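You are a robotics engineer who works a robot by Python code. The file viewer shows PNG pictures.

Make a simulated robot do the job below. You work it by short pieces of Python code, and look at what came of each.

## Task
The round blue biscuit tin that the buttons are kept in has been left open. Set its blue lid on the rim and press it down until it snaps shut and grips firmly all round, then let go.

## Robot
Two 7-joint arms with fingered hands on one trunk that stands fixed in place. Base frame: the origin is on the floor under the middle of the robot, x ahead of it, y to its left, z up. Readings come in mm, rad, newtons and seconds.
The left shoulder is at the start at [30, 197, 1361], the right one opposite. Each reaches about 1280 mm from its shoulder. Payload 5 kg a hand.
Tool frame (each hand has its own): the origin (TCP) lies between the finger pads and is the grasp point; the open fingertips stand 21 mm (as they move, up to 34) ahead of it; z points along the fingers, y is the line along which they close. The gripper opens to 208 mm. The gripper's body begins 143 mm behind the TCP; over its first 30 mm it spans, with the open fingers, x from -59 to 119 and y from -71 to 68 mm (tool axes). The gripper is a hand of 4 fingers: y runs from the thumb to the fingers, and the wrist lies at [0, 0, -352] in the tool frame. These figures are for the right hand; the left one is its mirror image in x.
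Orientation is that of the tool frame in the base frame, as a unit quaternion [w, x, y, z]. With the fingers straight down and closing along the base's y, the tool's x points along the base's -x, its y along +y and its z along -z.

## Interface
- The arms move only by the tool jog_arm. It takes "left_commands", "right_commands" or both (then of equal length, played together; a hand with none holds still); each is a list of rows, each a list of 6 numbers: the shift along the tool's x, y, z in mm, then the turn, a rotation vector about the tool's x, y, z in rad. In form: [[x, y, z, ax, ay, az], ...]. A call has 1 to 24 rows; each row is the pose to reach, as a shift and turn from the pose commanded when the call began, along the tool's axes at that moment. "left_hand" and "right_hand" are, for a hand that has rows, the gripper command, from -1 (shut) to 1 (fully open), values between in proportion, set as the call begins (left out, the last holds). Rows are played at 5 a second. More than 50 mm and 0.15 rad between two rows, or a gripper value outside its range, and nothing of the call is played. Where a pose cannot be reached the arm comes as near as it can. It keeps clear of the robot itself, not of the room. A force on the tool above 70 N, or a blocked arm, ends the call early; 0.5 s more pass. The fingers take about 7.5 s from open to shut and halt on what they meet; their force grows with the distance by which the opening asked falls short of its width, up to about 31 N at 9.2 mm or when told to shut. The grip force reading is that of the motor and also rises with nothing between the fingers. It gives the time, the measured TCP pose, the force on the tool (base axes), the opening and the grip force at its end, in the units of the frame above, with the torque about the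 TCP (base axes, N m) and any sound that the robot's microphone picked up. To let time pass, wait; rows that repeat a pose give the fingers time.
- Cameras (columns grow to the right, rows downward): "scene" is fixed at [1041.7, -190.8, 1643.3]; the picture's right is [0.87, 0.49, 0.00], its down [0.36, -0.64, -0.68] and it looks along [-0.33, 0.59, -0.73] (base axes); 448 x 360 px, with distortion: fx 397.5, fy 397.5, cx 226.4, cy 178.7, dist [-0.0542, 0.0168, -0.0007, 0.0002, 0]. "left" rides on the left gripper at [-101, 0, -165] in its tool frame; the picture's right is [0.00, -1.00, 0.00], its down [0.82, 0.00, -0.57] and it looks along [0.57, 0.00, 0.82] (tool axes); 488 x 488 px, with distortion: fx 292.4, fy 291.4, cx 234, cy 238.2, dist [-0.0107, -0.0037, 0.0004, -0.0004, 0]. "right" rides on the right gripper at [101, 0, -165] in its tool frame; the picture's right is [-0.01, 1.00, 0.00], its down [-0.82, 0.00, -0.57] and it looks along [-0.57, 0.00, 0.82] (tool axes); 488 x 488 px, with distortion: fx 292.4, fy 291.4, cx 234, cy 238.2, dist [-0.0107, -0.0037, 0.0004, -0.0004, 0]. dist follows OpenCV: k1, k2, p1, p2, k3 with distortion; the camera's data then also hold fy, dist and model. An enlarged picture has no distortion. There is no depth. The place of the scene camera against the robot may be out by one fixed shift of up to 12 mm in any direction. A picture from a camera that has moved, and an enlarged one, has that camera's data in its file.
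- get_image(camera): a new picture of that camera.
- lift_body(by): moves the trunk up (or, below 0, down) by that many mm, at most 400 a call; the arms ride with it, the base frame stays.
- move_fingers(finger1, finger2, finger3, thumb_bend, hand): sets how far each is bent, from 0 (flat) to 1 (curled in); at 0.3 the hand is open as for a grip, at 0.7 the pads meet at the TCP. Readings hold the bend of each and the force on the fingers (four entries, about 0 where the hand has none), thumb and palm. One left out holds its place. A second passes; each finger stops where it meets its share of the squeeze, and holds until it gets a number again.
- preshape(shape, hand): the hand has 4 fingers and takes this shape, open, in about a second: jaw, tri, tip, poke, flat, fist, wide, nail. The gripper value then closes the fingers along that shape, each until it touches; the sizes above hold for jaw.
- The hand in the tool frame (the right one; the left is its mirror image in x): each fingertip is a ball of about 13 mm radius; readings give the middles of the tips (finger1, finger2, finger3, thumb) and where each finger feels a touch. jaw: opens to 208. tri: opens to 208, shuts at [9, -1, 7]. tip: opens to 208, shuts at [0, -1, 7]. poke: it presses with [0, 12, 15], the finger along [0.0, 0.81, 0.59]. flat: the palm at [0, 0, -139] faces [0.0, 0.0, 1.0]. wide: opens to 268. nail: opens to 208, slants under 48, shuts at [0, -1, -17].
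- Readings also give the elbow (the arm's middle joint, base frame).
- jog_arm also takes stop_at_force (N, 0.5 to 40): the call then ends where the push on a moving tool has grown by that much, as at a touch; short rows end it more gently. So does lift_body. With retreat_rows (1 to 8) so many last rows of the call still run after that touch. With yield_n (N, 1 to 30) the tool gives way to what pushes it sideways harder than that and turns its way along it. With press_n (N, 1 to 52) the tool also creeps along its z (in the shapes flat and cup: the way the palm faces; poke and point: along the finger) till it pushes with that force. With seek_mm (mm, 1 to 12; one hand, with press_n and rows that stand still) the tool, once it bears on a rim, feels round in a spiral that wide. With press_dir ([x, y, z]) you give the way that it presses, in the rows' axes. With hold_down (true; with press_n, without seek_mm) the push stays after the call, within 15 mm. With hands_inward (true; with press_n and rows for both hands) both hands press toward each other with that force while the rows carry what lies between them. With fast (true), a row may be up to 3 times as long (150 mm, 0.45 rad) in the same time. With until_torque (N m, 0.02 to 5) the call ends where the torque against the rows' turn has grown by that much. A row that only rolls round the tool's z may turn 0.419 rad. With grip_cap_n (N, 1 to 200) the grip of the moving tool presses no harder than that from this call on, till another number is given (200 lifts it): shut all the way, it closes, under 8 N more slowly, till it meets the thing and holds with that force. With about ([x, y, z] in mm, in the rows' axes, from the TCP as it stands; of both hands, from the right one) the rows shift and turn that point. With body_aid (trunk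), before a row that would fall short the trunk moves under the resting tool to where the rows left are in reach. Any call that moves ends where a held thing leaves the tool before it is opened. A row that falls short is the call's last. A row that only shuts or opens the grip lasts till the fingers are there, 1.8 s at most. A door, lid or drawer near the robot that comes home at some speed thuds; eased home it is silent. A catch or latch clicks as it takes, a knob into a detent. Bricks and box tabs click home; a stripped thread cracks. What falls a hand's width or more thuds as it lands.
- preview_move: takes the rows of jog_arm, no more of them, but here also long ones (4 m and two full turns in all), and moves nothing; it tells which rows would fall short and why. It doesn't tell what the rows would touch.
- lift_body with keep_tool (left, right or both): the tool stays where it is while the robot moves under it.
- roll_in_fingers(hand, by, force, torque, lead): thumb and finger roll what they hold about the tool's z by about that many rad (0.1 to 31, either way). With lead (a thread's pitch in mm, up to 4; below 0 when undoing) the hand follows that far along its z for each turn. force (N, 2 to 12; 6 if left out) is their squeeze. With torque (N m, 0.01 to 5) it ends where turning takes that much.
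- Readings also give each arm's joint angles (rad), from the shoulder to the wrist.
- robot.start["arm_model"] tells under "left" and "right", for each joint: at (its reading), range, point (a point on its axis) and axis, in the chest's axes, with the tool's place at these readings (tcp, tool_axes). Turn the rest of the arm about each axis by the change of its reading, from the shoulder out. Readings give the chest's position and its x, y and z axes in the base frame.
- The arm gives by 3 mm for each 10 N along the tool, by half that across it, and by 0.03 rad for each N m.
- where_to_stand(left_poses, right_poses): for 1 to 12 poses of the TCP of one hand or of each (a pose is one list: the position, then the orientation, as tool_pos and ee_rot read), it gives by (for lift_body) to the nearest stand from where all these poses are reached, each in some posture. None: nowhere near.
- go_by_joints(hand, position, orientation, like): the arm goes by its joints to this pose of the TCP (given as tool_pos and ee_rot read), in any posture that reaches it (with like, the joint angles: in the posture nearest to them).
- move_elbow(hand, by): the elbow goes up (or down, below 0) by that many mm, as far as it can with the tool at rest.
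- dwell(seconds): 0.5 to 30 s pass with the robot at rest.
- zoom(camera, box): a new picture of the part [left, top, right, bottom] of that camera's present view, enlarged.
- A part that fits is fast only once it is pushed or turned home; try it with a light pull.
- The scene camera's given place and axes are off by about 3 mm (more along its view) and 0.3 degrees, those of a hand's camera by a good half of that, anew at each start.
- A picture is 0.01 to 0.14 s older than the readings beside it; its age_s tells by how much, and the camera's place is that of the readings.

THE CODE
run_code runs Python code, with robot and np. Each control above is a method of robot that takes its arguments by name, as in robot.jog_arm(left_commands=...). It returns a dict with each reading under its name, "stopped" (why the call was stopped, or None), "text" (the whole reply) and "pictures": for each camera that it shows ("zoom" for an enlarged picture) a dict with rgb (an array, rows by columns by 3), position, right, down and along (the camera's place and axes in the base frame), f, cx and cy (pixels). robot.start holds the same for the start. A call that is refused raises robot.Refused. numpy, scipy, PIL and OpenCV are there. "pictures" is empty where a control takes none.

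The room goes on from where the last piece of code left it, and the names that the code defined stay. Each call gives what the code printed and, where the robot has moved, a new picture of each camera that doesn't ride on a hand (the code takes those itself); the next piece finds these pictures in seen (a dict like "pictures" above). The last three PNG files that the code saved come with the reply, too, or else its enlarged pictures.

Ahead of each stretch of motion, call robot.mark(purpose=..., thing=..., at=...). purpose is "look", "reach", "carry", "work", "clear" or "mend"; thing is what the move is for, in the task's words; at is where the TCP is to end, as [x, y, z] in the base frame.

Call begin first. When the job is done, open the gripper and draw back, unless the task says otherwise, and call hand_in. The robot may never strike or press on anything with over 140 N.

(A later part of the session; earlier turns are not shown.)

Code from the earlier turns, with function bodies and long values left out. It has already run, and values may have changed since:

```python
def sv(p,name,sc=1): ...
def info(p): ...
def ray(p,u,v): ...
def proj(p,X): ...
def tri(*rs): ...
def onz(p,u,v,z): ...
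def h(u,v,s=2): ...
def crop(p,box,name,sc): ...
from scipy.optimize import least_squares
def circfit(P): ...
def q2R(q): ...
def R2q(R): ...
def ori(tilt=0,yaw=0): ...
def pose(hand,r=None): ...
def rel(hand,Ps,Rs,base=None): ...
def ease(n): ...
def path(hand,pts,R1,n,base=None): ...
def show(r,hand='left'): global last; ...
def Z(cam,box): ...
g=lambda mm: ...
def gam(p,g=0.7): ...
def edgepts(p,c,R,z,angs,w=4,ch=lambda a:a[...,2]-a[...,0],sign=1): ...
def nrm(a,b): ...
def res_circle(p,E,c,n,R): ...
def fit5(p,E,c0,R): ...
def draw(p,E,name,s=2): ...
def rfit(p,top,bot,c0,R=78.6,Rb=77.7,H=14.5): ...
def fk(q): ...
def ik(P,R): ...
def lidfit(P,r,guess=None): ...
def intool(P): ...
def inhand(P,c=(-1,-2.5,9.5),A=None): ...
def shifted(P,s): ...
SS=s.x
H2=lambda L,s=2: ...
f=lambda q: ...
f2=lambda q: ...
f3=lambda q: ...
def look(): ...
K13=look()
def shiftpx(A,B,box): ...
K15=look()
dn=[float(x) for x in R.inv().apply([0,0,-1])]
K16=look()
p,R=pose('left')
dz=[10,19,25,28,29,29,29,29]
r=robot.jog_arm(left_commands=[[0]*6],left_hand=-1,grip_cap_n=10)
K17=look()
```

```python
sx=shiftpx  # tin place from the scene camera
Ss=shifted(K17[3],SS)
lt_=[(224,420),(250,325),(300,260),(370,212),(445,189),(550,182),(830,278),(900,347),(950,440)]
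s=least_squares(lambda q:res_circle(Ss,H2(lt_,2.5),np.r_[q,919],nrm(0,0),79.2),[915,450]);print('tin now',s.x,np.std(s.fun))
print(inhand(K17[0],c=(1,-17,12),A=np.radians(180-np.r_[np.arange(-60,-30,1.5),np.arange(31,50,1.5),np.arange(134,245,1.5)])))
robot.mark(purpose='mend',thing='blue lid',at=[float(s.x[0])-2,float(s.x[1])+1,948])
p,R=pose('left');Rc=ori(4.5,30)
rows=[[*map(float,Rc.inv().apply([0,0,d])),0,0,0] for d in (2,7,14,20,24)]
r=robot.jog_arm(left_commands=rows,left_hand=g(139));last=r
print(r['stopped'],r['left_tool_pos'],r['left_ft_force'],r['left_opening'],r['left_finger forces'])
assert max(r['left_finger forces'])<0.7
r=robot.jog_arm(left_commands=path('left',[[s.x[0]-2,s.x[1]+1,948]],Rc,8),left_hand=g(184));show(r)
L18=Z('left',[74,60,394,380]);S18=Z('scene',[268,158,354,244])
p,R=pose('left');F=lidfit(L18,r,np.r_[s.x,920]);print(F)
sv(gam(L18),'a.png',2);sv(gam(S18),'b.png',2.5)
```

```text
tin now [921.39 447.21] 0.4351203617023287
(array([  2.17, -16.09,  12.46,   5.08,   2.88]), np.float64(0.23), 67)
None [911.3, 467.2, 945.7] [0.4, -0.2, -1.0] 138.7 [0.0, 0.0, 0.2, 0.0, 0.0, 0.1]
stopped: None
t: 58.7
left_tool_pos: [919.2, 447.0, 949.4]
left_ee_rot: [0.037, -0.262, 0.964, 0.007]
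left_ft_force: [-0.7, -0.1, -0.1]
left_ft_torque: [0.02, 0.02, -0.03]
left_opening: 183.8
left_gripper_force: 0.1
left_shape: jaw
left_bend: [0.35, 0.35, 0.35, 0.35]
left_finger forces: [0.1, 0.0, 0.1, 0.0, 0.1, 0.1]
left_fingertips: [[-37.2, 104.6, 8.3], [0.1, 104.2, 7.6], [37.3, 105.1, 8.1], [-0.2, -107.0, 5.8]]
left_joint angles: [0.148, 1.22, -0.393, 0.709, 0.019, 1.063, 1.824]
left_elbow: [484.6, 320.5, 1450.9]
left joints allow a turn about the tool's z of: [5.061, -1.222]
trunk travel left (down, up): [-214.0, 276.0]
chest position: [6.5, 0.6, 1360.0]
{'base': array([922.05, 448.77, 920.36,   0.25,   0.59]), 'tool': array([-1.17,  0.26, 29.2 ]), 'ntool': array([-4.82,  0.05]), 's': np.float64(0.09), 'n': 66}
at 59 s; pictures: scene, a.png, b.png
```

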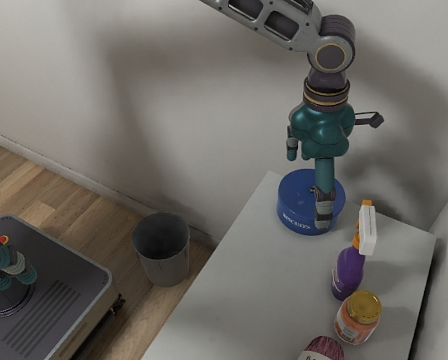

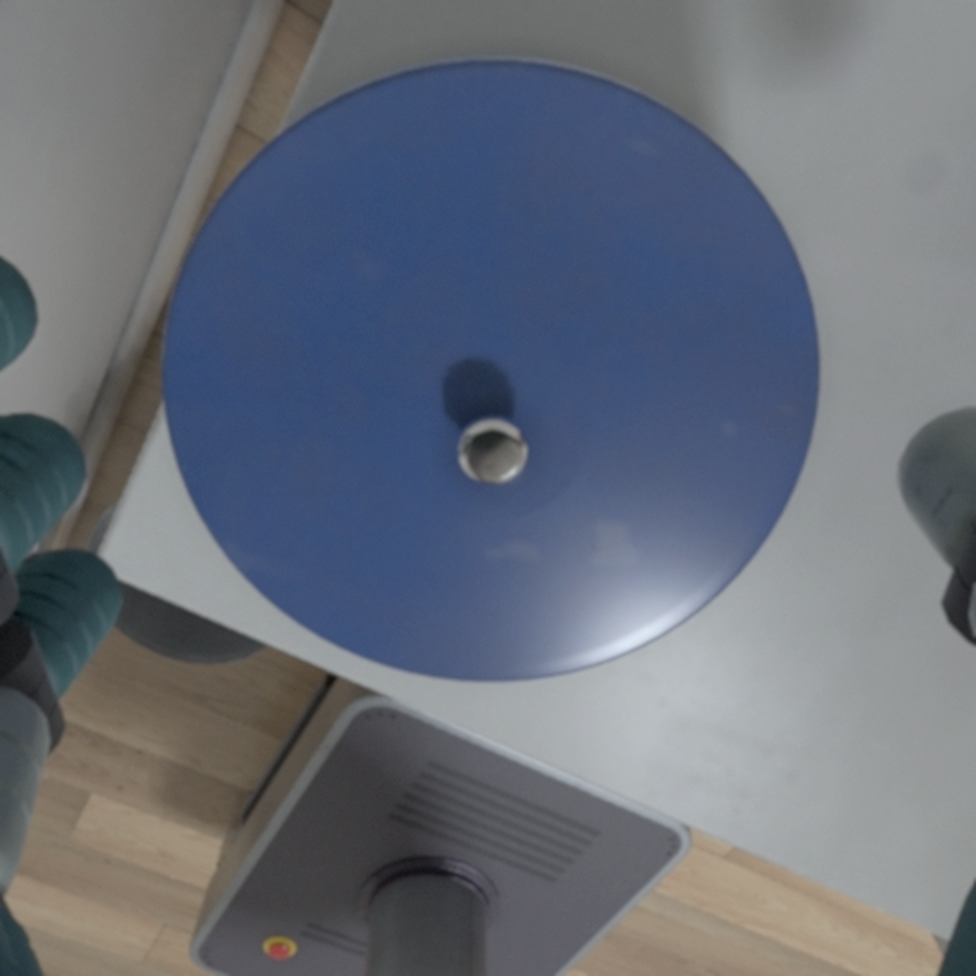

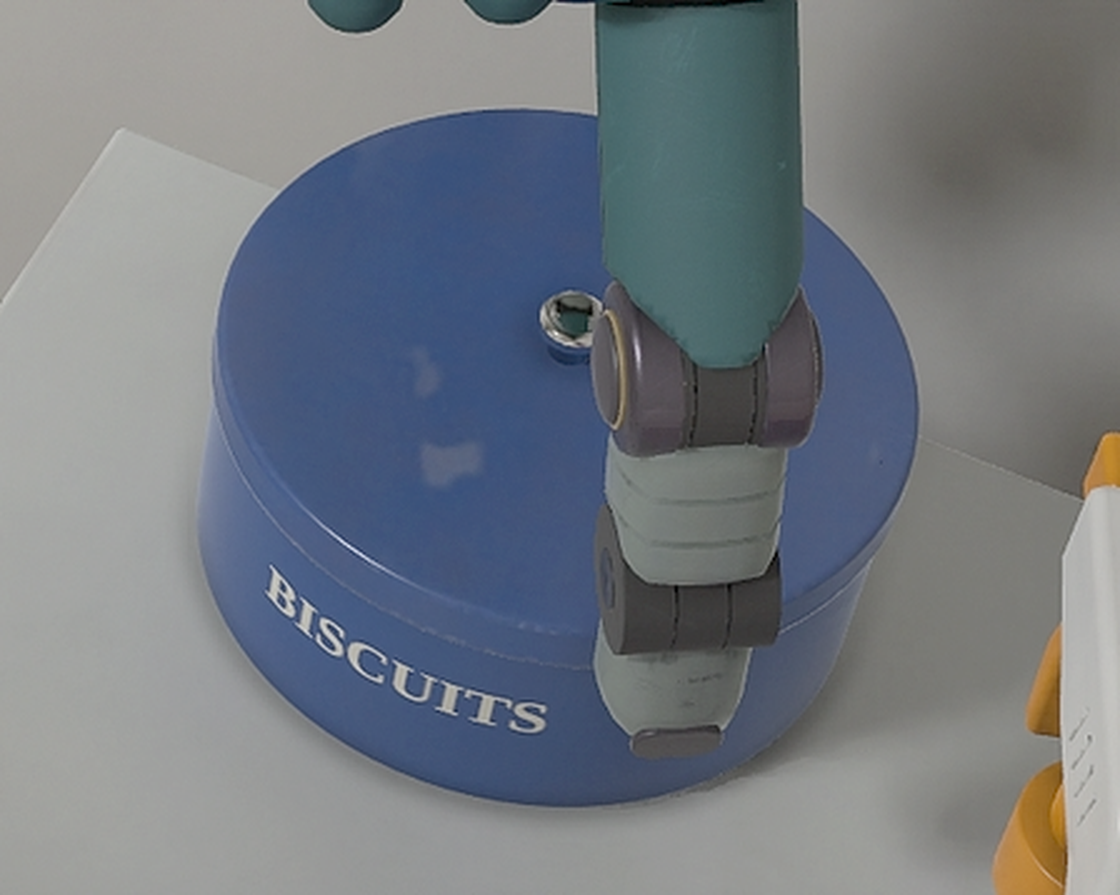

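```python
robot.mark(purpose='work',thing='blue lid',at=[919,448.5,929])
p,R=pose('left')
r=robot.jog_arm(left_commands=path('left',[[p[0]-0.3,p[1]+1.3,923]],R,6),stop_at_force=4);last=r
print(r['stopped'],r['left_tool_pos'],r['left_ft_force'],r['left_finger forces'])
assert r['stopped'] is None and max(r['left_finger forces'])<0.7
r=robot.jog_arm(left_commands=[[0]*6],left_hand=-1,grip_cap_n=10);last=r
print(r['stopped'],r['left_tool_pos'],r.get('left_mean force'),r['left_finger forces'],r['left_fingertips'],r.get('left_touch'))
assert r['left_finger forces'][4]>4
p,R=pose('left');dz=[1.5,4,6.5,7.5,7.5,7.5]
r=robot.jog_arm(left_commands=rel('left',[p+[0,0,d] for d in dz],[R]*len(dz)),stop_at_force=8);show(r)
S19=Z('scene',[268,158,354,244]);R19=Z('right',[306,333,390,417])
print('tin',shiftpx(S18,S19,(380,660,555,740)),shiftpx(S18,S19,(260,560,370,680)),'lid',shiftpx(S18,S19,(390,335,500,500)))
sv(gam(R19),'a.png',2);sv(gam(S19),'b.png',2.5)
```

```text
None [919.0, 449.7, 922.6] [0.0, -0.3, 0.0] [0.0, 0.0, 0.0, 0.0, 0.1, 0.1]
None [919.0, 449.5, 922.9] [-0.17, 0.04, -0.03] [3.6, 3.4, 4.0, 0.0, 11.5, 0.0] [[-37.0, 81.6, 8.6], [0.3, 88.9, 7.6], [36.8, 82.5, 7.6], [0.0, -94.6, 5.2]] [[-32.6, 70.8, 7.6], [1.4, 78.6, 7.7], [31.5, 72.0, 8.7], [-0.4, -83.5, 5.0]]
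stopped: None
t: 64.4
left_tool_pos: [919.4, 450.3, 929.9]
left_ee_rot: [0.039, -0.263, 0.964, 0.008]
left_ft_force: [-0.7, 0.6, -0.3]
left_mean force: [-0.09, 0.08, 0.03]
left_ft_torque: [-0.01, -0.01, 0.01]
left_opening: 145.7
left_gripper_force: 9.7
left_shape: jaw
left_bend: [0.44, 0.4, 0.43, 0.41]
left_finger forces: [3.8, 3.6, 4.1, 0.0, 11.2, 0.1]
left_fingertips: [[-36.6, 80.4, 8.4], [0.5, 89.6, 7.4], [37.2, 82.0, 8.8], [0.0, -94.6, 5.2]]
left_touch: [[-33.8, 71.3, 7.8], [1.0, 79.5, 7.9], [32.1, 71.2, 8.6], [-0.9, -80.9, 4.9]]
left_joint angles: [0.157, 1.244, -0.391, 0.702, 0.021, 1.04, 1.822]
left_elbow: [487.2, 321.1, 1440.9]
left joints allow a turn about the tool's z of: [5.061, -1.222]
trunk travel left (down, up): [-214.0, 276.0]
chest position: [6.5, 0.8, 1360.0]
heard: pop
tin (-0.25, -0.625) (-0.25, -0.5) lid (2.0, -8.0)
at 64 s; pictures: scene, a.png, b.png
```

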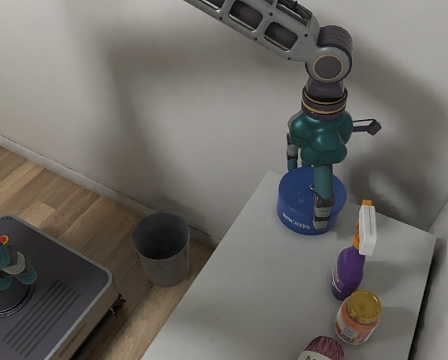

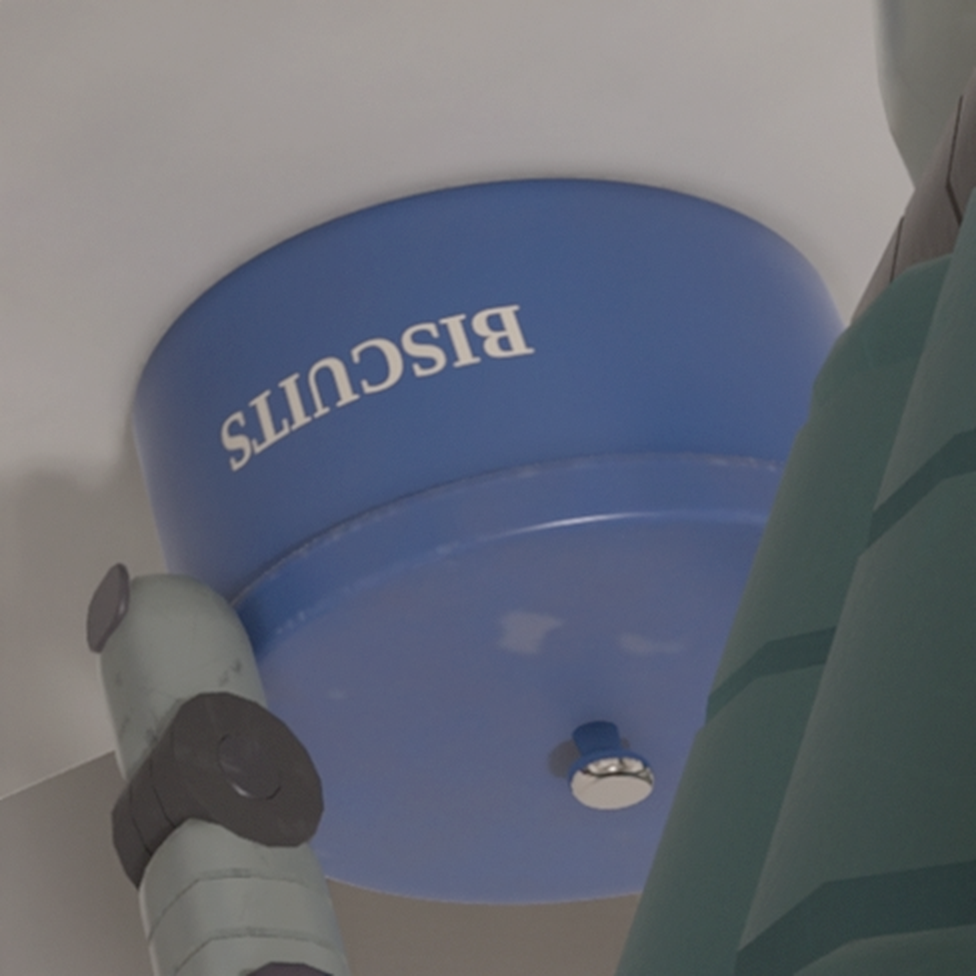

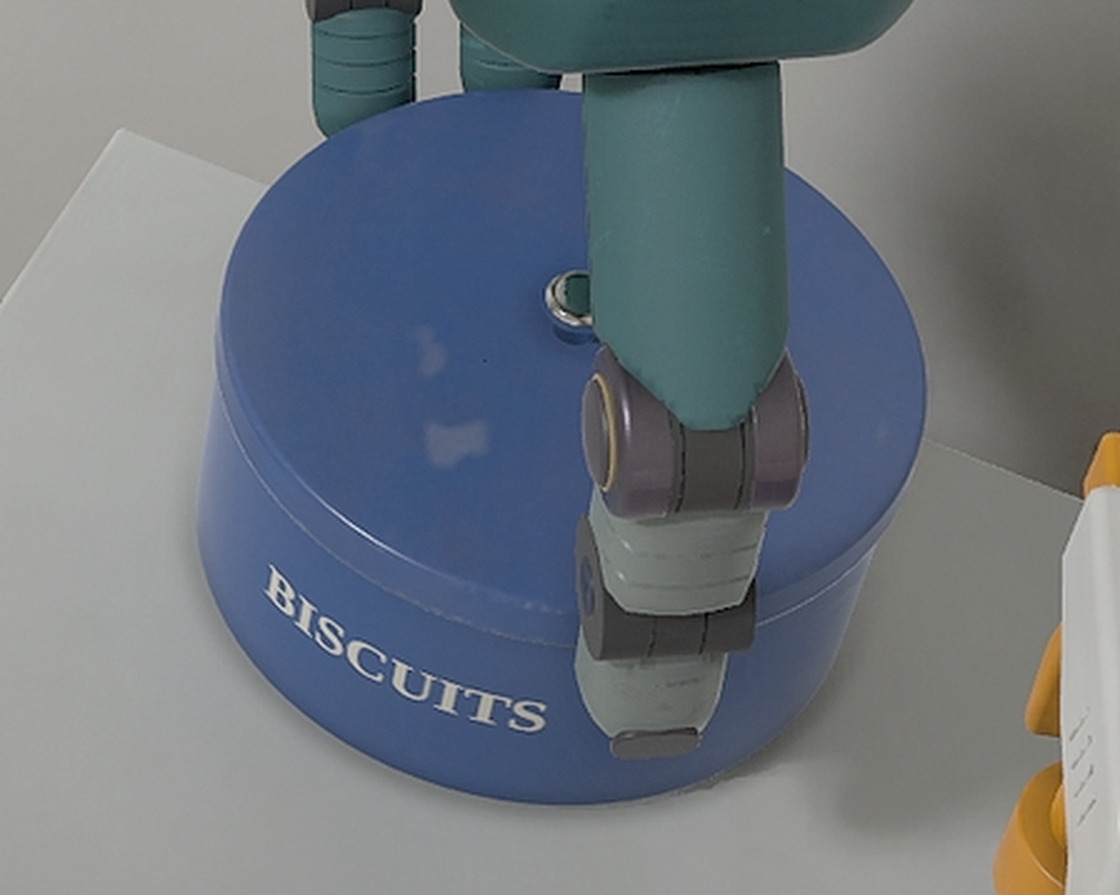

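```python
L19=Z('left',[74,60,394,380]);print('in hand',inhand(L19,c=(-1,-2.5,2.5)),lidfit(L19,last,pose('left')[0]+[2,-1.5,-2.5])['base'])
robot.mark(purpose='mend',thing='blue lid',at=[919.3,450,924])
p,R=pose('left');dz=[3,8,13,17,18,16,12,8]
r=robot.jog_arm(left_commands=rel('left',[p+[0,0,d] for d in dz],[R]*len(dz)),grip_cap_n=26);last=r
print(r['stopped'],r['left_tool_pos'],r['left_ft_force'],r['left_finger forces'],[l for l in r['text'].split('\n') if 'heard' in l])
p,R=pose('left');dz=[2.5,5,7,9,11,13,14.5,16,17.5,19,20.5,22]
r=robot.jog_arm(left_commands=rel('left',[p+[0,0,-d] for d in dz],[R]*len(dz)),stop_at_force=3);show(r)
def look2():
    a=Z('left',[74,60,394,380]);S=Z('scene',[268,158,354,244]);Rr=Z('right',[306,333,390,417])
    print('in hand',inhand(a,c=(-1,-2.5,2.5)),lidfit(a,last,pose('left')[0]+[2,-1.5,-2.5])['base'])
    print('tin',shiftpx(S18,S,(380,660,555,740)),shiftpx(S18,S,(260,560,370,680)),'lid',shiftpx(S18,S,(390,335,500,500)))
    sv(gam(Rr),'a.png',2);sv(gam(S),'b.png',2.5);return a,S,Rr
K20=look2()
```

```text
in hand (array([-1.7 , -2.35,  1.71,  4.78,  0.46]), np.float64(0.13), 96) [921.73 449.25 928.04  -0.02  -0.17]
None [918.9, 450.3, 937.9] [-0.6, 0.1, 0.5] [9.7, 9.2, 9.9, 0.1, 29.0, 0.0] []
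stopped: stopped in row 10 (left hand): the force on the tool changed by as much as was asked; the commanded pose now lies on the row's line, as far along as the tool got
t: 68.9
left_tool_pos: [920.0, 450.6, 923.6]
left_ee_rot: [0.039, -0.263, 0.964, 0.009]
left_ft_force: [-0.9, 0.9, 1.4]
left_ft_torque: [-0.01, 0.01, 0.0]
left_opening: 143.3
left_gripper_force: 26.1
left_shape: jaw
left_bend: [0.44, 0.41, 0.44, 0.42]
left_finger forces: [9.8, 9.5, 10.0, 0.0, 29.2, 0.0]
left_fingertips: [[-36.6, 80.4, 8.4], [-0.2, 88.4, 7.7], [36.3, 81.4, 8.4], [0.2, -94.8, 4.8]]
left_touch: [[-33.0, 71.4, 8.2], [0.7, 78.4, 7.3], [33.1, 72.6, 9.1], [-1.0, -81.9, 5.6]]
left_joint angles: [0.161, 1.251, -0.393, 0.7, 0.023, 1.033, 1.822]
left_elbow: [488.6, 319.6, 1434.8]
left joints allow a turn about the tool's z of: [5.061, -1.222]
trunk travel left (down, up): [-214.0, 276.0]
chest position: [6.4, 0.7, 1360.0]
stopped in row 10 (left hand): the force on the tool changed by as much as was asked; the commanded pose now lies on the row's line, as far along as the tool got
in hand (array([-1.85, -2.33,  2.13,  5.22,  0.2 ]), np.float64(0.09), 96) [921.02 448.93 920.76   0.36   0.5 ]
tin (-0.375, -0.5) (-0.375, -0.5) lid (-0.625, -1.875)
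at 69 s; pictures: scene, a.png, b.png
```

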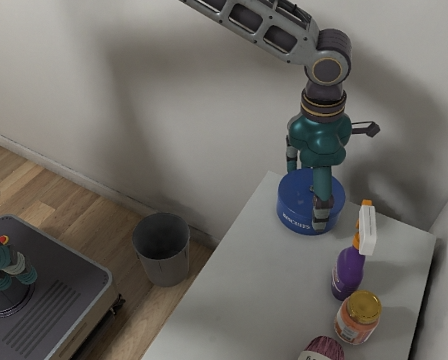

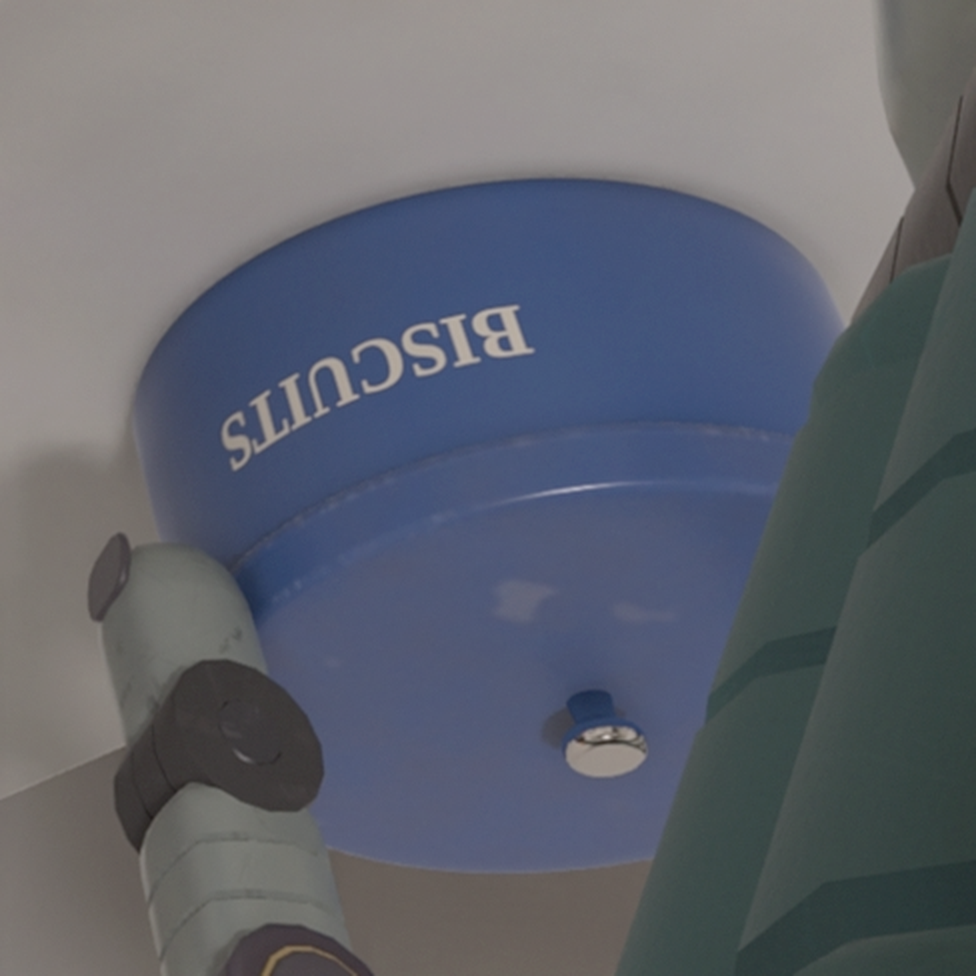

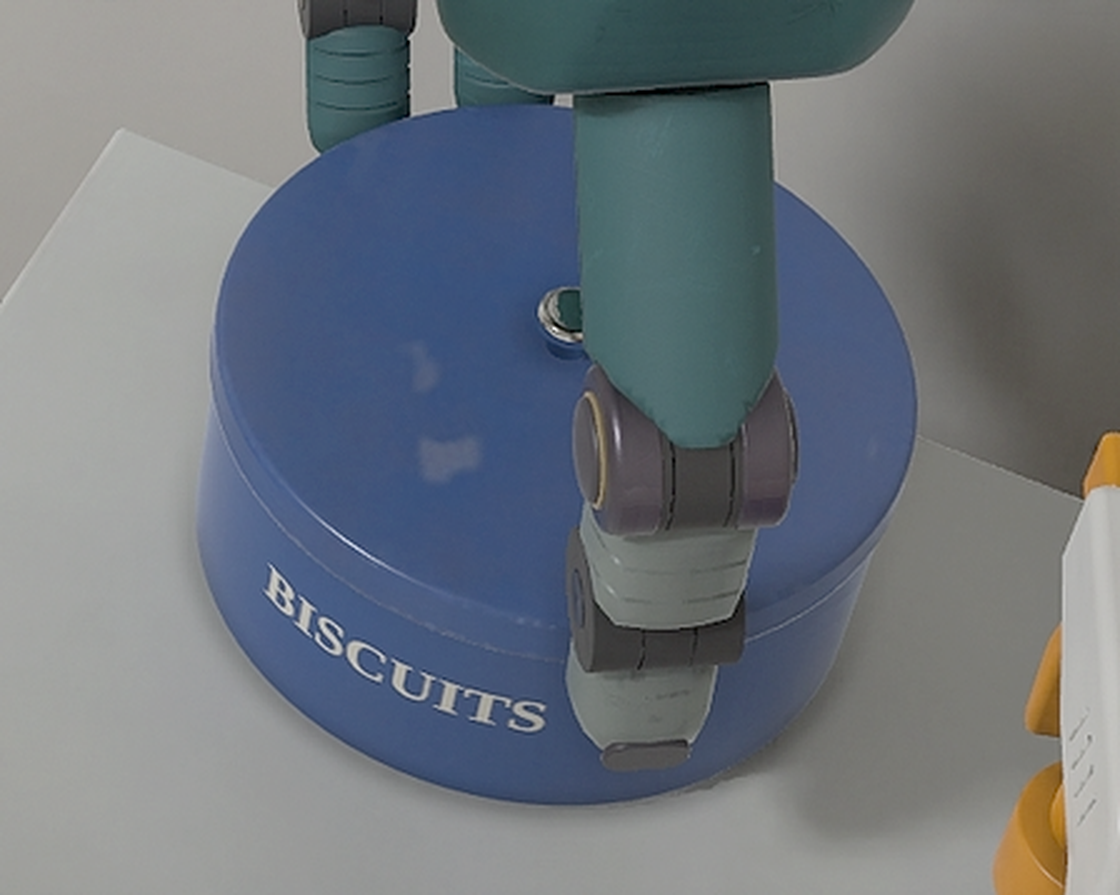

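```python
robot.mark(purpose='work',thing='blue lid',at=[920,450.5,921])
p,R=pose('left');dz=[2,5,8,11,14,17,19,20,20,20]
r=robot.jog_arm(left_commands=rel('left',[p+[-0.05*d,0,-d] for d in dz],[R]*len(dz)),grip_cap_n=31);show(r)
K21=look2()
```

```text
stopped: None
t: 70.9
left_tool_pos: [919.0, 450.1, 921.7]
left_ee_rot: [0.043, -0.261, 0.964, 0.01]
left_ft_force: [-4.1, 0.2, 31.4]
left_mean force: [-4.51, -0.29, 31.58]
left_ft_torque: [0.08, 0.12, 0.02]
left_opening: 142.5
left_gripper_force: 31.2
left_shape: jaw
left_bend: [0.44, 0.41, 0.44, 0.42]
left_finger forces: [11.8, 11.3, 12.7, 0.0, 34.0, 0.1]
left_fingertips: [[-36.6, 80.4, 8.4], [-0.2, 88.4, 7.7], [36.3, 81.4, 8.4], [0.2, -94.8, 4.8]]
left_touch: [[-33.9, 70.8, 7.8], [1.2, 79.3, 7.4], [33.0, 72.2, 8.9], [-0.9, -82.3, 4.4]]
left_joint angles: [0.164, 1.265, -0.394, 0.682, 0.023, 1.033, 1.822]
left_elbow: [490.7, 320.4, 1427.3]
left joints allow a turn about the tool's z of: [5.061, -1.222]
trunk travel left (down, up): [-214.0, 276.0]
chest position: [3.9, -2.0, 1359.0]
heard: snap
in hand (array([-2.03, -1.37,  4.89,  4.11, -5.33]), np.float64(2.68), 82) [920.84 449.13 919.45   0.32   0.26]
tin (-0.125, -0.125) (-0.25, -0.125) lid (-0.25, -0.125)
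at 71 s; pictures: scene, a.png, b.png
```

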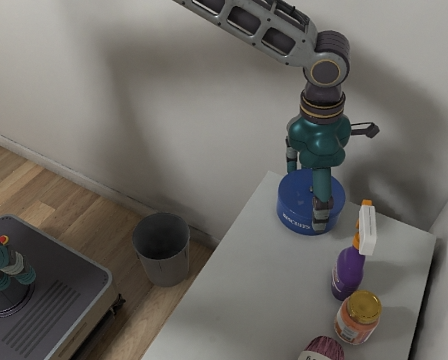

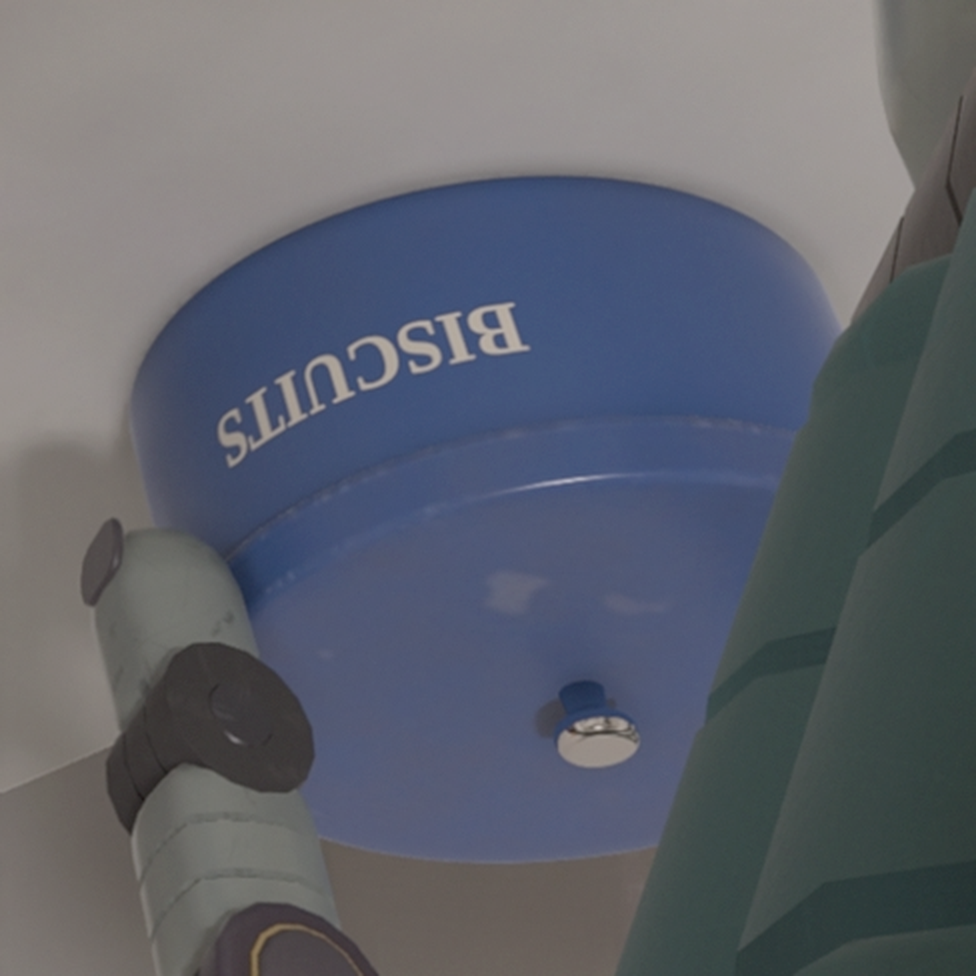

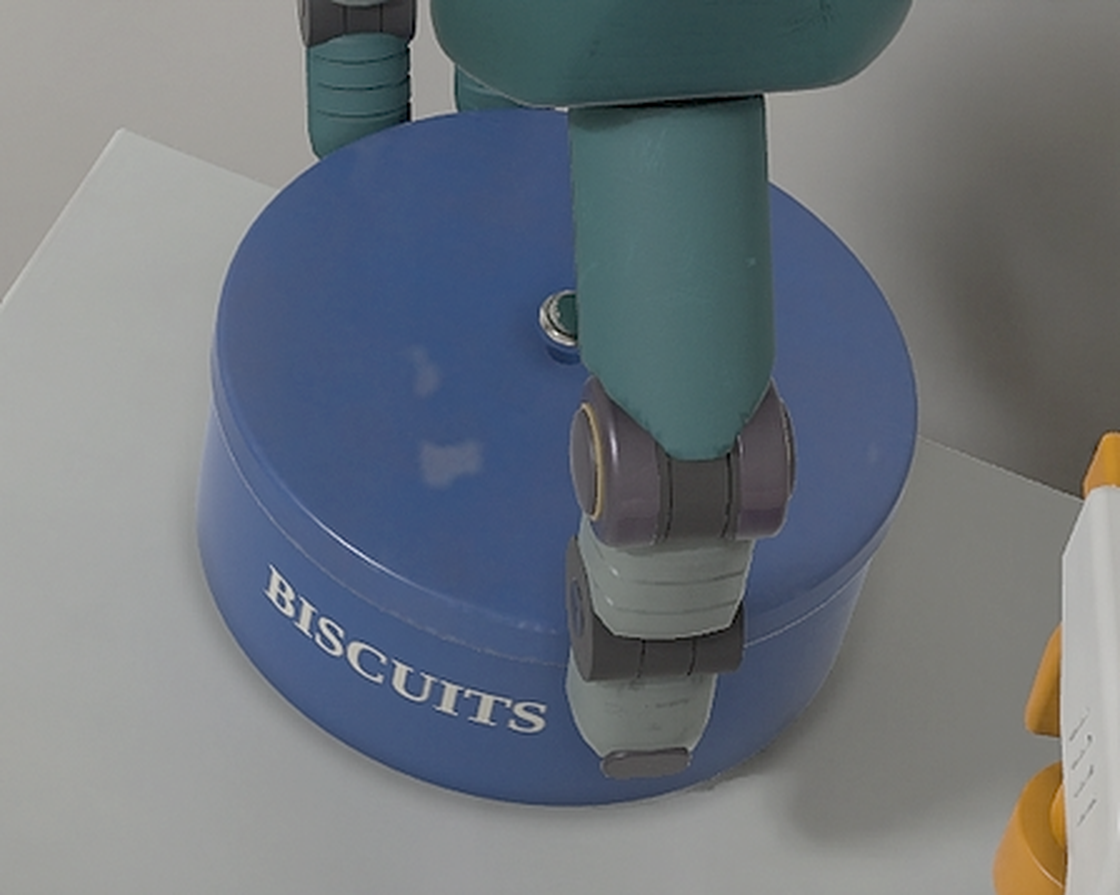

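```python
robot.mark(purpose='work',thing='blue lid',at=[919.5,450.3,928])
heard=lambda r:[l for l in r['text'].split('\n') if 'heard' in l]
p,R=pose('left');dz=[3,8,13,17.5,20.5,22,22]
r=robot.jog_arm(left_commands=rel('left',[p+[0.045*d,0,d] for d in dz],[R]*len(dz)));last=r
print(r['stopped'],r['left_tool_pos'],r['left_ft_force'],r.get('left_mean force'),heard(r))
p,R=pose('left');dz=[1,2.2,3.6,5,6,6,6,6]
r=robot.jog_arm(left_commands=rel('left',[p+[0,0,d] for d in dz],[R]*len(dz)),stop_at_force=6,grip_cap_n=12);show(r)
K22=look2()
```

```text
None [918.1, 449.4, 926.2] [-0.7, -1.3, -0.9] None ['heard: pop']
stopped: None
t: 74.2
left_tool_pos: [919.1, 449.4, 931.6]
left_ee_rot: [0.039, -0.262, 0.964, 0.008]
left_ft_force: [0.3, 0.3, 0.1]
left_mean force: [0.11, -0.03, -0.37]
left_ft_torque: [0.02, -0.01, -0.01]
left_opening: 143.6
left_gripper_force: 11.9
left_shape: jaw
left_bend: [0.44, 0.41, 0.44, 0.41]
left_finger forces: [5.3, 4.9, 5.9, 0.1, 15.5, 0.1]
left_fingertips: [[-36.6, 80.4, 8.4], [-0.2, 88.4, 7.7], [36.9, 81.6, 7.8], [-0.4, -94.7, 5.1]]
left_touch: [[-33.3, 71.1, 7.8], [0.6, 77.7, 8.1], [31.1, 72.0, 9.5], [-1.4, -83.5, 4.0]]
left_joint angles: [0.155, 1.239, -0.394, 0.707, 0.023, 1.038, 1.822]
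left_elbow: [487.1, 320.1, 1442.0]
left joints allow a turn about the tool's z of: [5.061, -1.222]
trunk travel left (down, up): [-214.0, 276.0]
chest position: [7.6, 0.9, 1358.8]
in hand (array([-1.84, -2.66,  1.34,  5.06,  0.54]), np.float64(0.11), 86) [921.55 448.55 929.43   0.06  -0.16]
tin (-0.5, -0.5) (-0.5, -0.375) lid (2.0, -10.5)
at 74 s; pictures: scene, a.png, b.png
```

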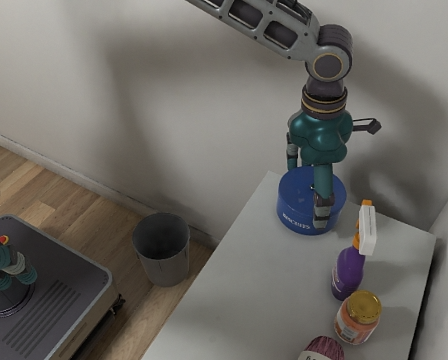

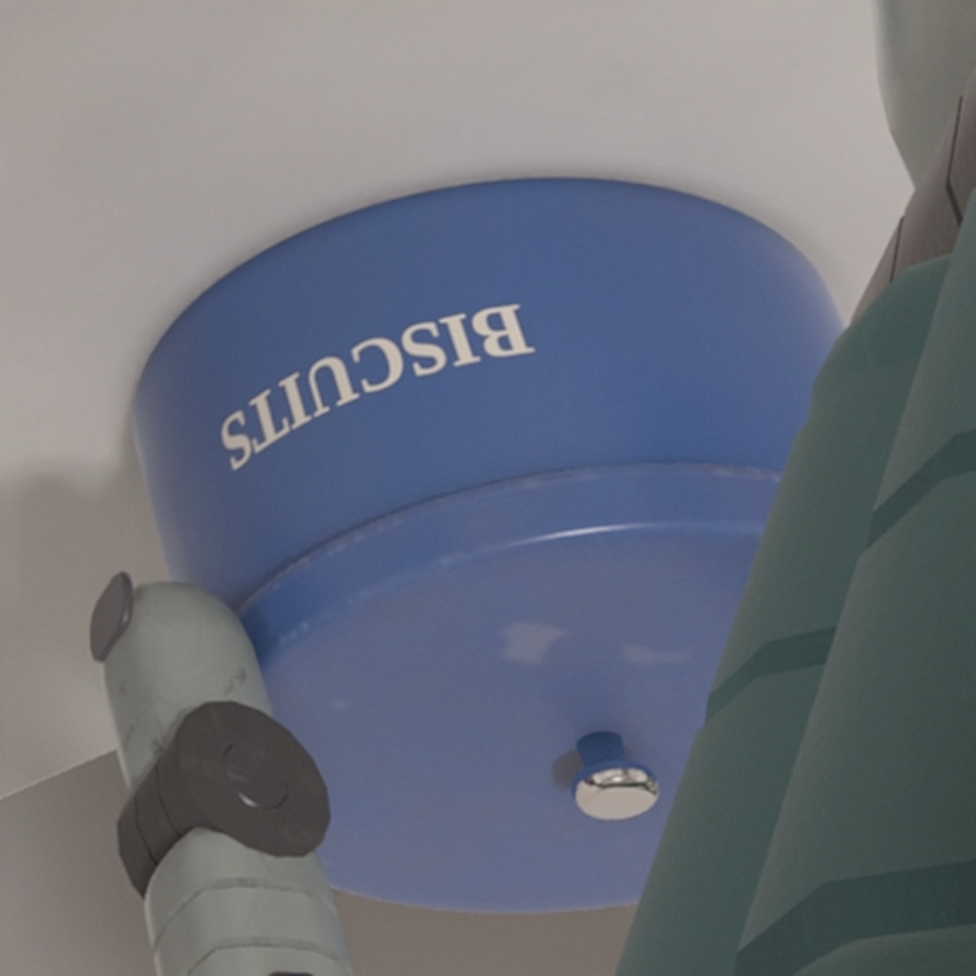

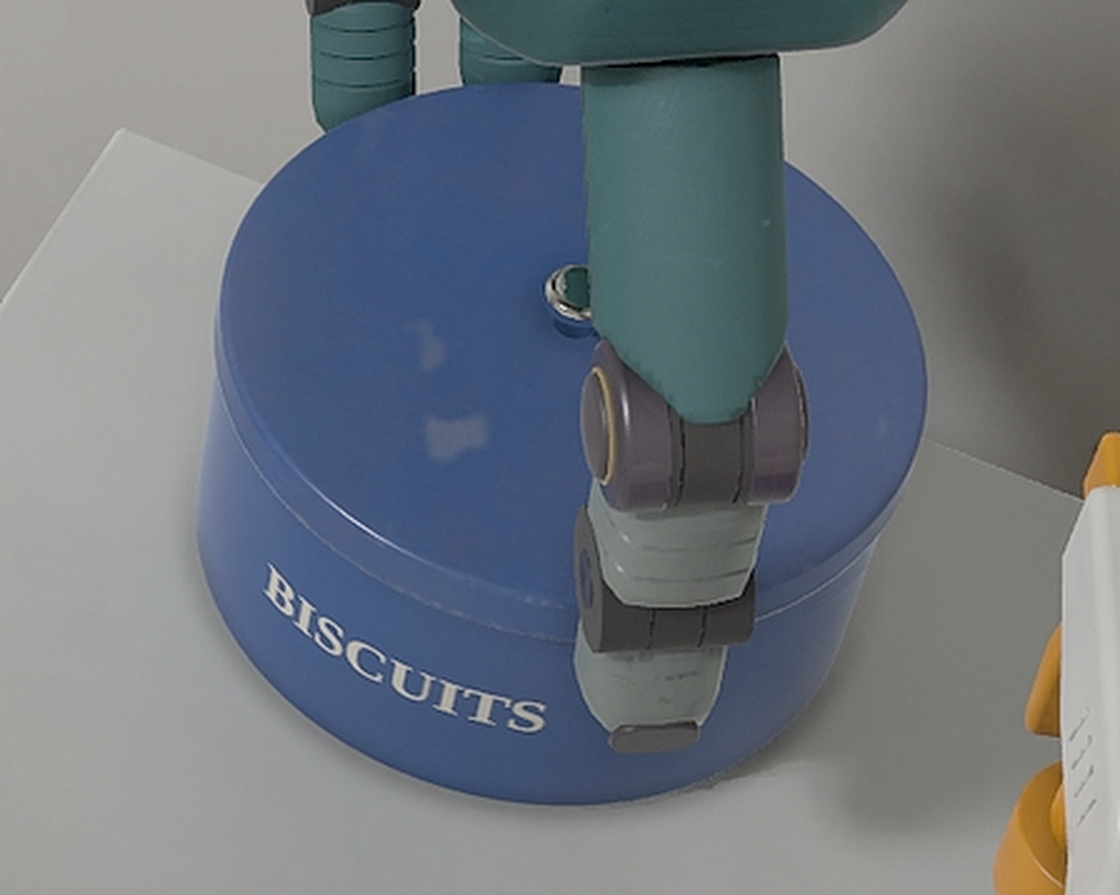

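```python
robot.mark(purpose='mend',thing='blue lid',at=[919.3,450,924])
p,R=pose('left');dz=[5,16,29,38,41,38,29,17,9,6]
r=robot.jog_arm(left_commands=rel('left',[p+[0,0,d] for d in dz],[R]*len(dz)),grip_cap_n=31);last=r
print(r['stopped'],r['left_tool_pos'],r['left_ft_force'],r['left_finger forces'],heard(r))
assert r['stopped'] is None
p,R=pose('left');dz=[2.5,5,7,9,11,13,14.5,16,17.5,19,20.5,22]
r=robot.jog_arm(left_commands=rel('left',[p+[0,0,-d] for d in dz],[R]*len(dz)),stop_at_force=3);last=r
print(r['stopped'],r['left_tool_pos'],r['left_ft_force'],r['left_ft_torque'],heard(r))
K23=look2()
assert r['left_tool_pos'][2]<926.5
robot.mark(purpose='work',thing='blue lid',at=[919.3,450,921])
p,R=pose('left');dz=[2,5,8,12,16,20,24,27,29,29,29,29,29]
r=robot.jog_arm(left_commands=rel('left',[p+[-0.1*d,0,-d] for d in dz],[R]*len(dz)));show(r)
K24=look2()
```

```text
None [918.0, 448.7, 935.9] [0.7, -0.5, -0.7] [10.8, 10.5, 10.8, 0.0, 31.6, 0.1] []
stopped in row 10 (left hand): the force on the tool changed by as much as was asked; the commanded pose now lies on the row's line, as far along as the tool got [919.2, 449.0, 923.4] [1.3, -0.5, 1.8] [0.06, 0.02, -0.02] []
in hand (array([-1.89, -2.38,  1.59,  5.1 ,  0.15]), np.float64(0.07), 89) [921.07 449.63 920.68   0.29   0.48]
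tin (-1.375, -0.375) (-1.375, -0.375) lid (-1.125, -1.0)
stopped: None
t: 81.9
left_tool_pos: [917.7, 449.7, 904.9]
left_ee_rot: [0.041, -0.26, 0.965, 0.007]
left_ft_force: [2.9, -2.3, 16.9]
left_mean force: [1.68, -1.86, 18.9]
left_ft_torque: [-0.13, 0.06, -0.15]
left_opening: 140.3
left_gripper_force: 31.2
left_shape: jaw
left_bend: [0.44, 0.41, 0.45, 0.42]
left_finger forces: [9.8, 9.8, 10.7, 0.0, 33.5, 0.0]
left_fingertips: [[-37.0, 79.3, 8.1], [-0.4, 88.3, 8.2], [36.8, 78.6, 8.2], [0.1, -92.1, 5.0]]
left_touch: [[-34.1, 71.7, 0.8], [1.6, 78.3, 4.4], [34.1, 68.8, 7.8], [-1.4, -81.4, -3.0]]
left_joint angles: [0.171, 1.278, -0.391, 0.688, 0.031, 1.014, 1.812]
left_elbow: [492.0, 320.8, 1421.7]
left joints allow a turn about the tool's z of: [5.061, -1.222]
trunk travel left (down, up): [-214.0, 276.0]
chest position: [5.3, -1.2, 1360.0]
heard: snap
in hand (array([-4.06, -1.74, -1.89, -2.71,  0.83]), np.float64(3.46), 118) [924.78 450.95 898.74   5.05   4.24]
tin (-1.0, -0.25) (-1.0, -0.125) lid (-1.125, -0.125)
at 82 s; pictures: scene, a.png, b.png
```

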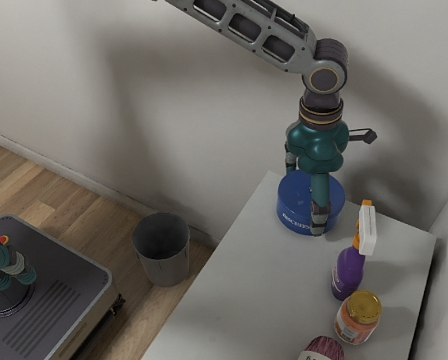

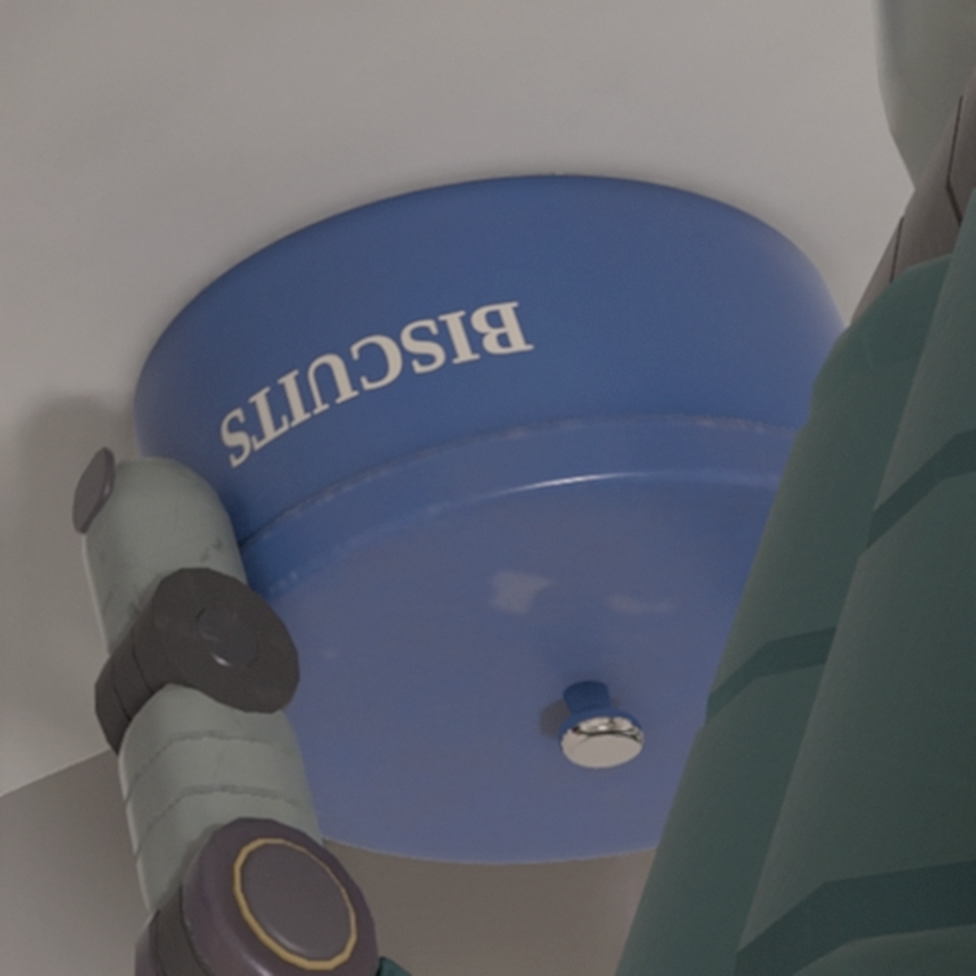

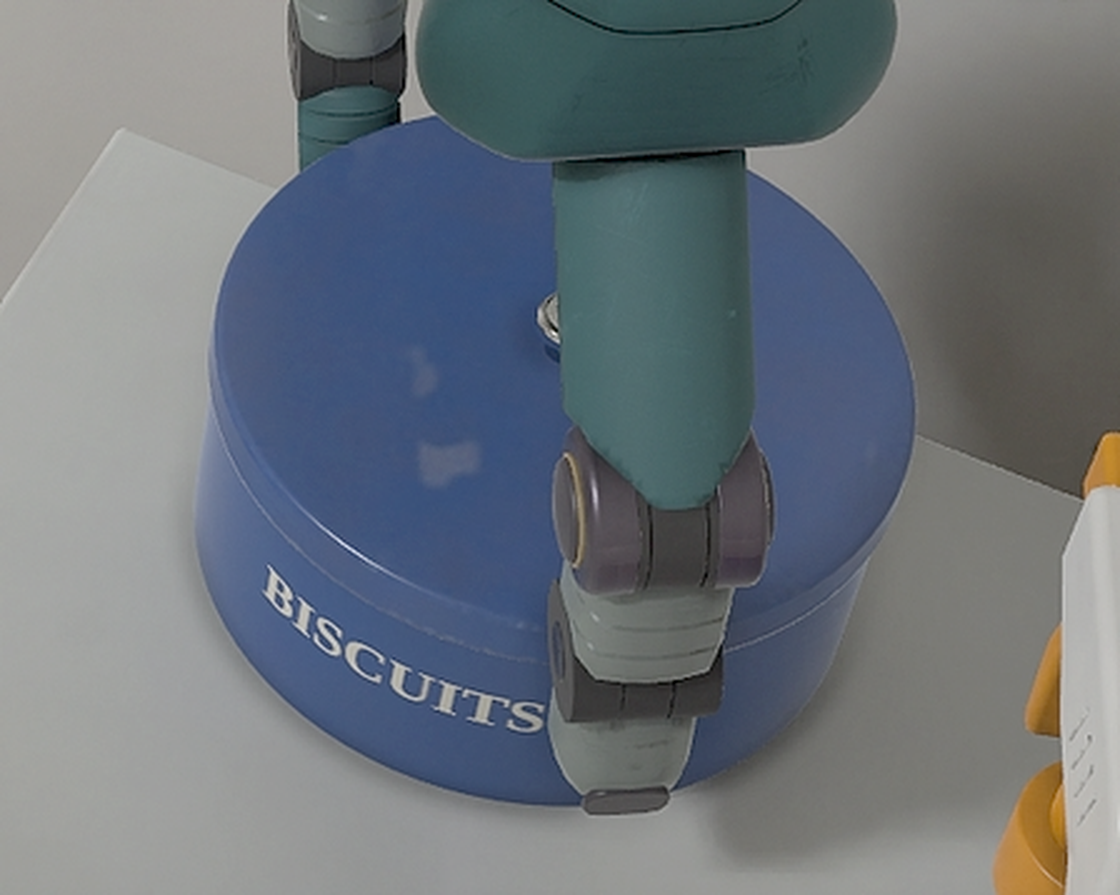

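```python
robot.mark(purpose='work',thing='blue lid',at=[918.5,449.5,927])
p,R=pose('left');dz=[4,8,10,10.5,12,17,23,27,28.5]
r=robot.jog_arm(left_commands=rel('left',[p+[min(2.2,0.2*d),0,d] for d in dz],[R]*len(dz)),left_hand=g(170),grip_cap_n=10);last=r
print(r['stopped'],r['left_tool_pos'],r['left_ft_force'],r['left_opening'],r['left_finger forces'],heard(r))
K25=look2()
assert max(r['left_finger forces'])<0.7 and 921<r['left_tool_pos'][2]<925.5
r=robot.jog_arm(left_commands=[[0]*6],left_hand=-1,grip_cap_n=10);last=r
print(r['stopped'],r['left_tool_pos'],r.get('left_mean force'),r['left_finger forces'],r.get('left_touch'),heard(r))
p,R=pose('left');dz=[0.8,1.6,2.5,3.5,4.5,5.5,5.5,5.5,5.5]
r=robot.jog_arm(left_commands=rel('left',[p+[0,0,d] for d in dz],[R]*len(dz)),stop_at_force=4);show(r)
K26=look2()
```

```text
None [917.4, 449.4, 923.3] [-1.2, -0.2, 0.3] 170.2 [0.1, 0.0, 0.0, 0.0, 0.1, 0.0] []
in hand (array([-2.13, -0.33,  2.92,  5.07,  0.28]), np.float64(0.1), 124) [919.62 451.18 920.53   0.42   0.32]
tin (0.5, -2.75) (0.125, -2.125) lid (-0.5, -2.375)
None [917.2, 449.3, 922.8] [-0.09, -0.02, 0.13] [4.5, 3.1, 4.5, 0.1, 12.2, 0.0] [[-33.0, 72.5, 8.6], [0.2, 78.6, 7.2], [32.0, 71.9, 8.2], [-1.1, -82.0, 4.5]] ['heard: pop']
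stopped: None
t: 88.0
left_tool_pos: [919.5, 450.3, 927.7]
left_ee_rot: [0.039, -0.262, 0.964, 0.009]
left_ft_force: [-0.6, 0.3, -0.6]
left_mean force: [0.06, 0.16, -0.43]
left_ft_torque: [-0.01, 0.02, -0.03]
left_opening: 146.0
left_gripper_force: 9.7
left_shape: jaw
left_bend: [0.44, 0.4, 0.43, 0.41]
left_finger forces: [4.5, 3.0, 4.4, 0.0, 12.3, 0.0]
left_fingertips: [[-37.3, 82.5, 7.4], [0.1, 89.9, 9.3], [36.9, 82.1, 8.4], [-0.2, -94.7, 6.3]]
left_touch: [[-32.6, 72.5, 8.0], [1.9, 78.9, 8.9], [31.6, 71.3, 9.5], [-0.7, -81.8, 4.9]]
left_joint angles: [0.155, 1.246, -0.398, 0.705, 0.028, 1.035, 1.82]
left_elbow: [488.9, 321.2, 1438.0]
left joints allow a turn about the tool's z of: [5.061, -1.222]
trunk travel left (down, up): [-214.0, 276.0]
chest position: [6.9, 1.3, 1359.5]
in hand (array([-2.55, -2.29,  2.38,  4.94,  0.1 ]), np.float64(0.13), 124) [921.74 449.96 924.4    0.21   0.36]
tin (2.125, 0.0) (1.625, 0.75) lid (2.5, -4.5)
at 88 s; pictures: scene, a.png, b.png
```

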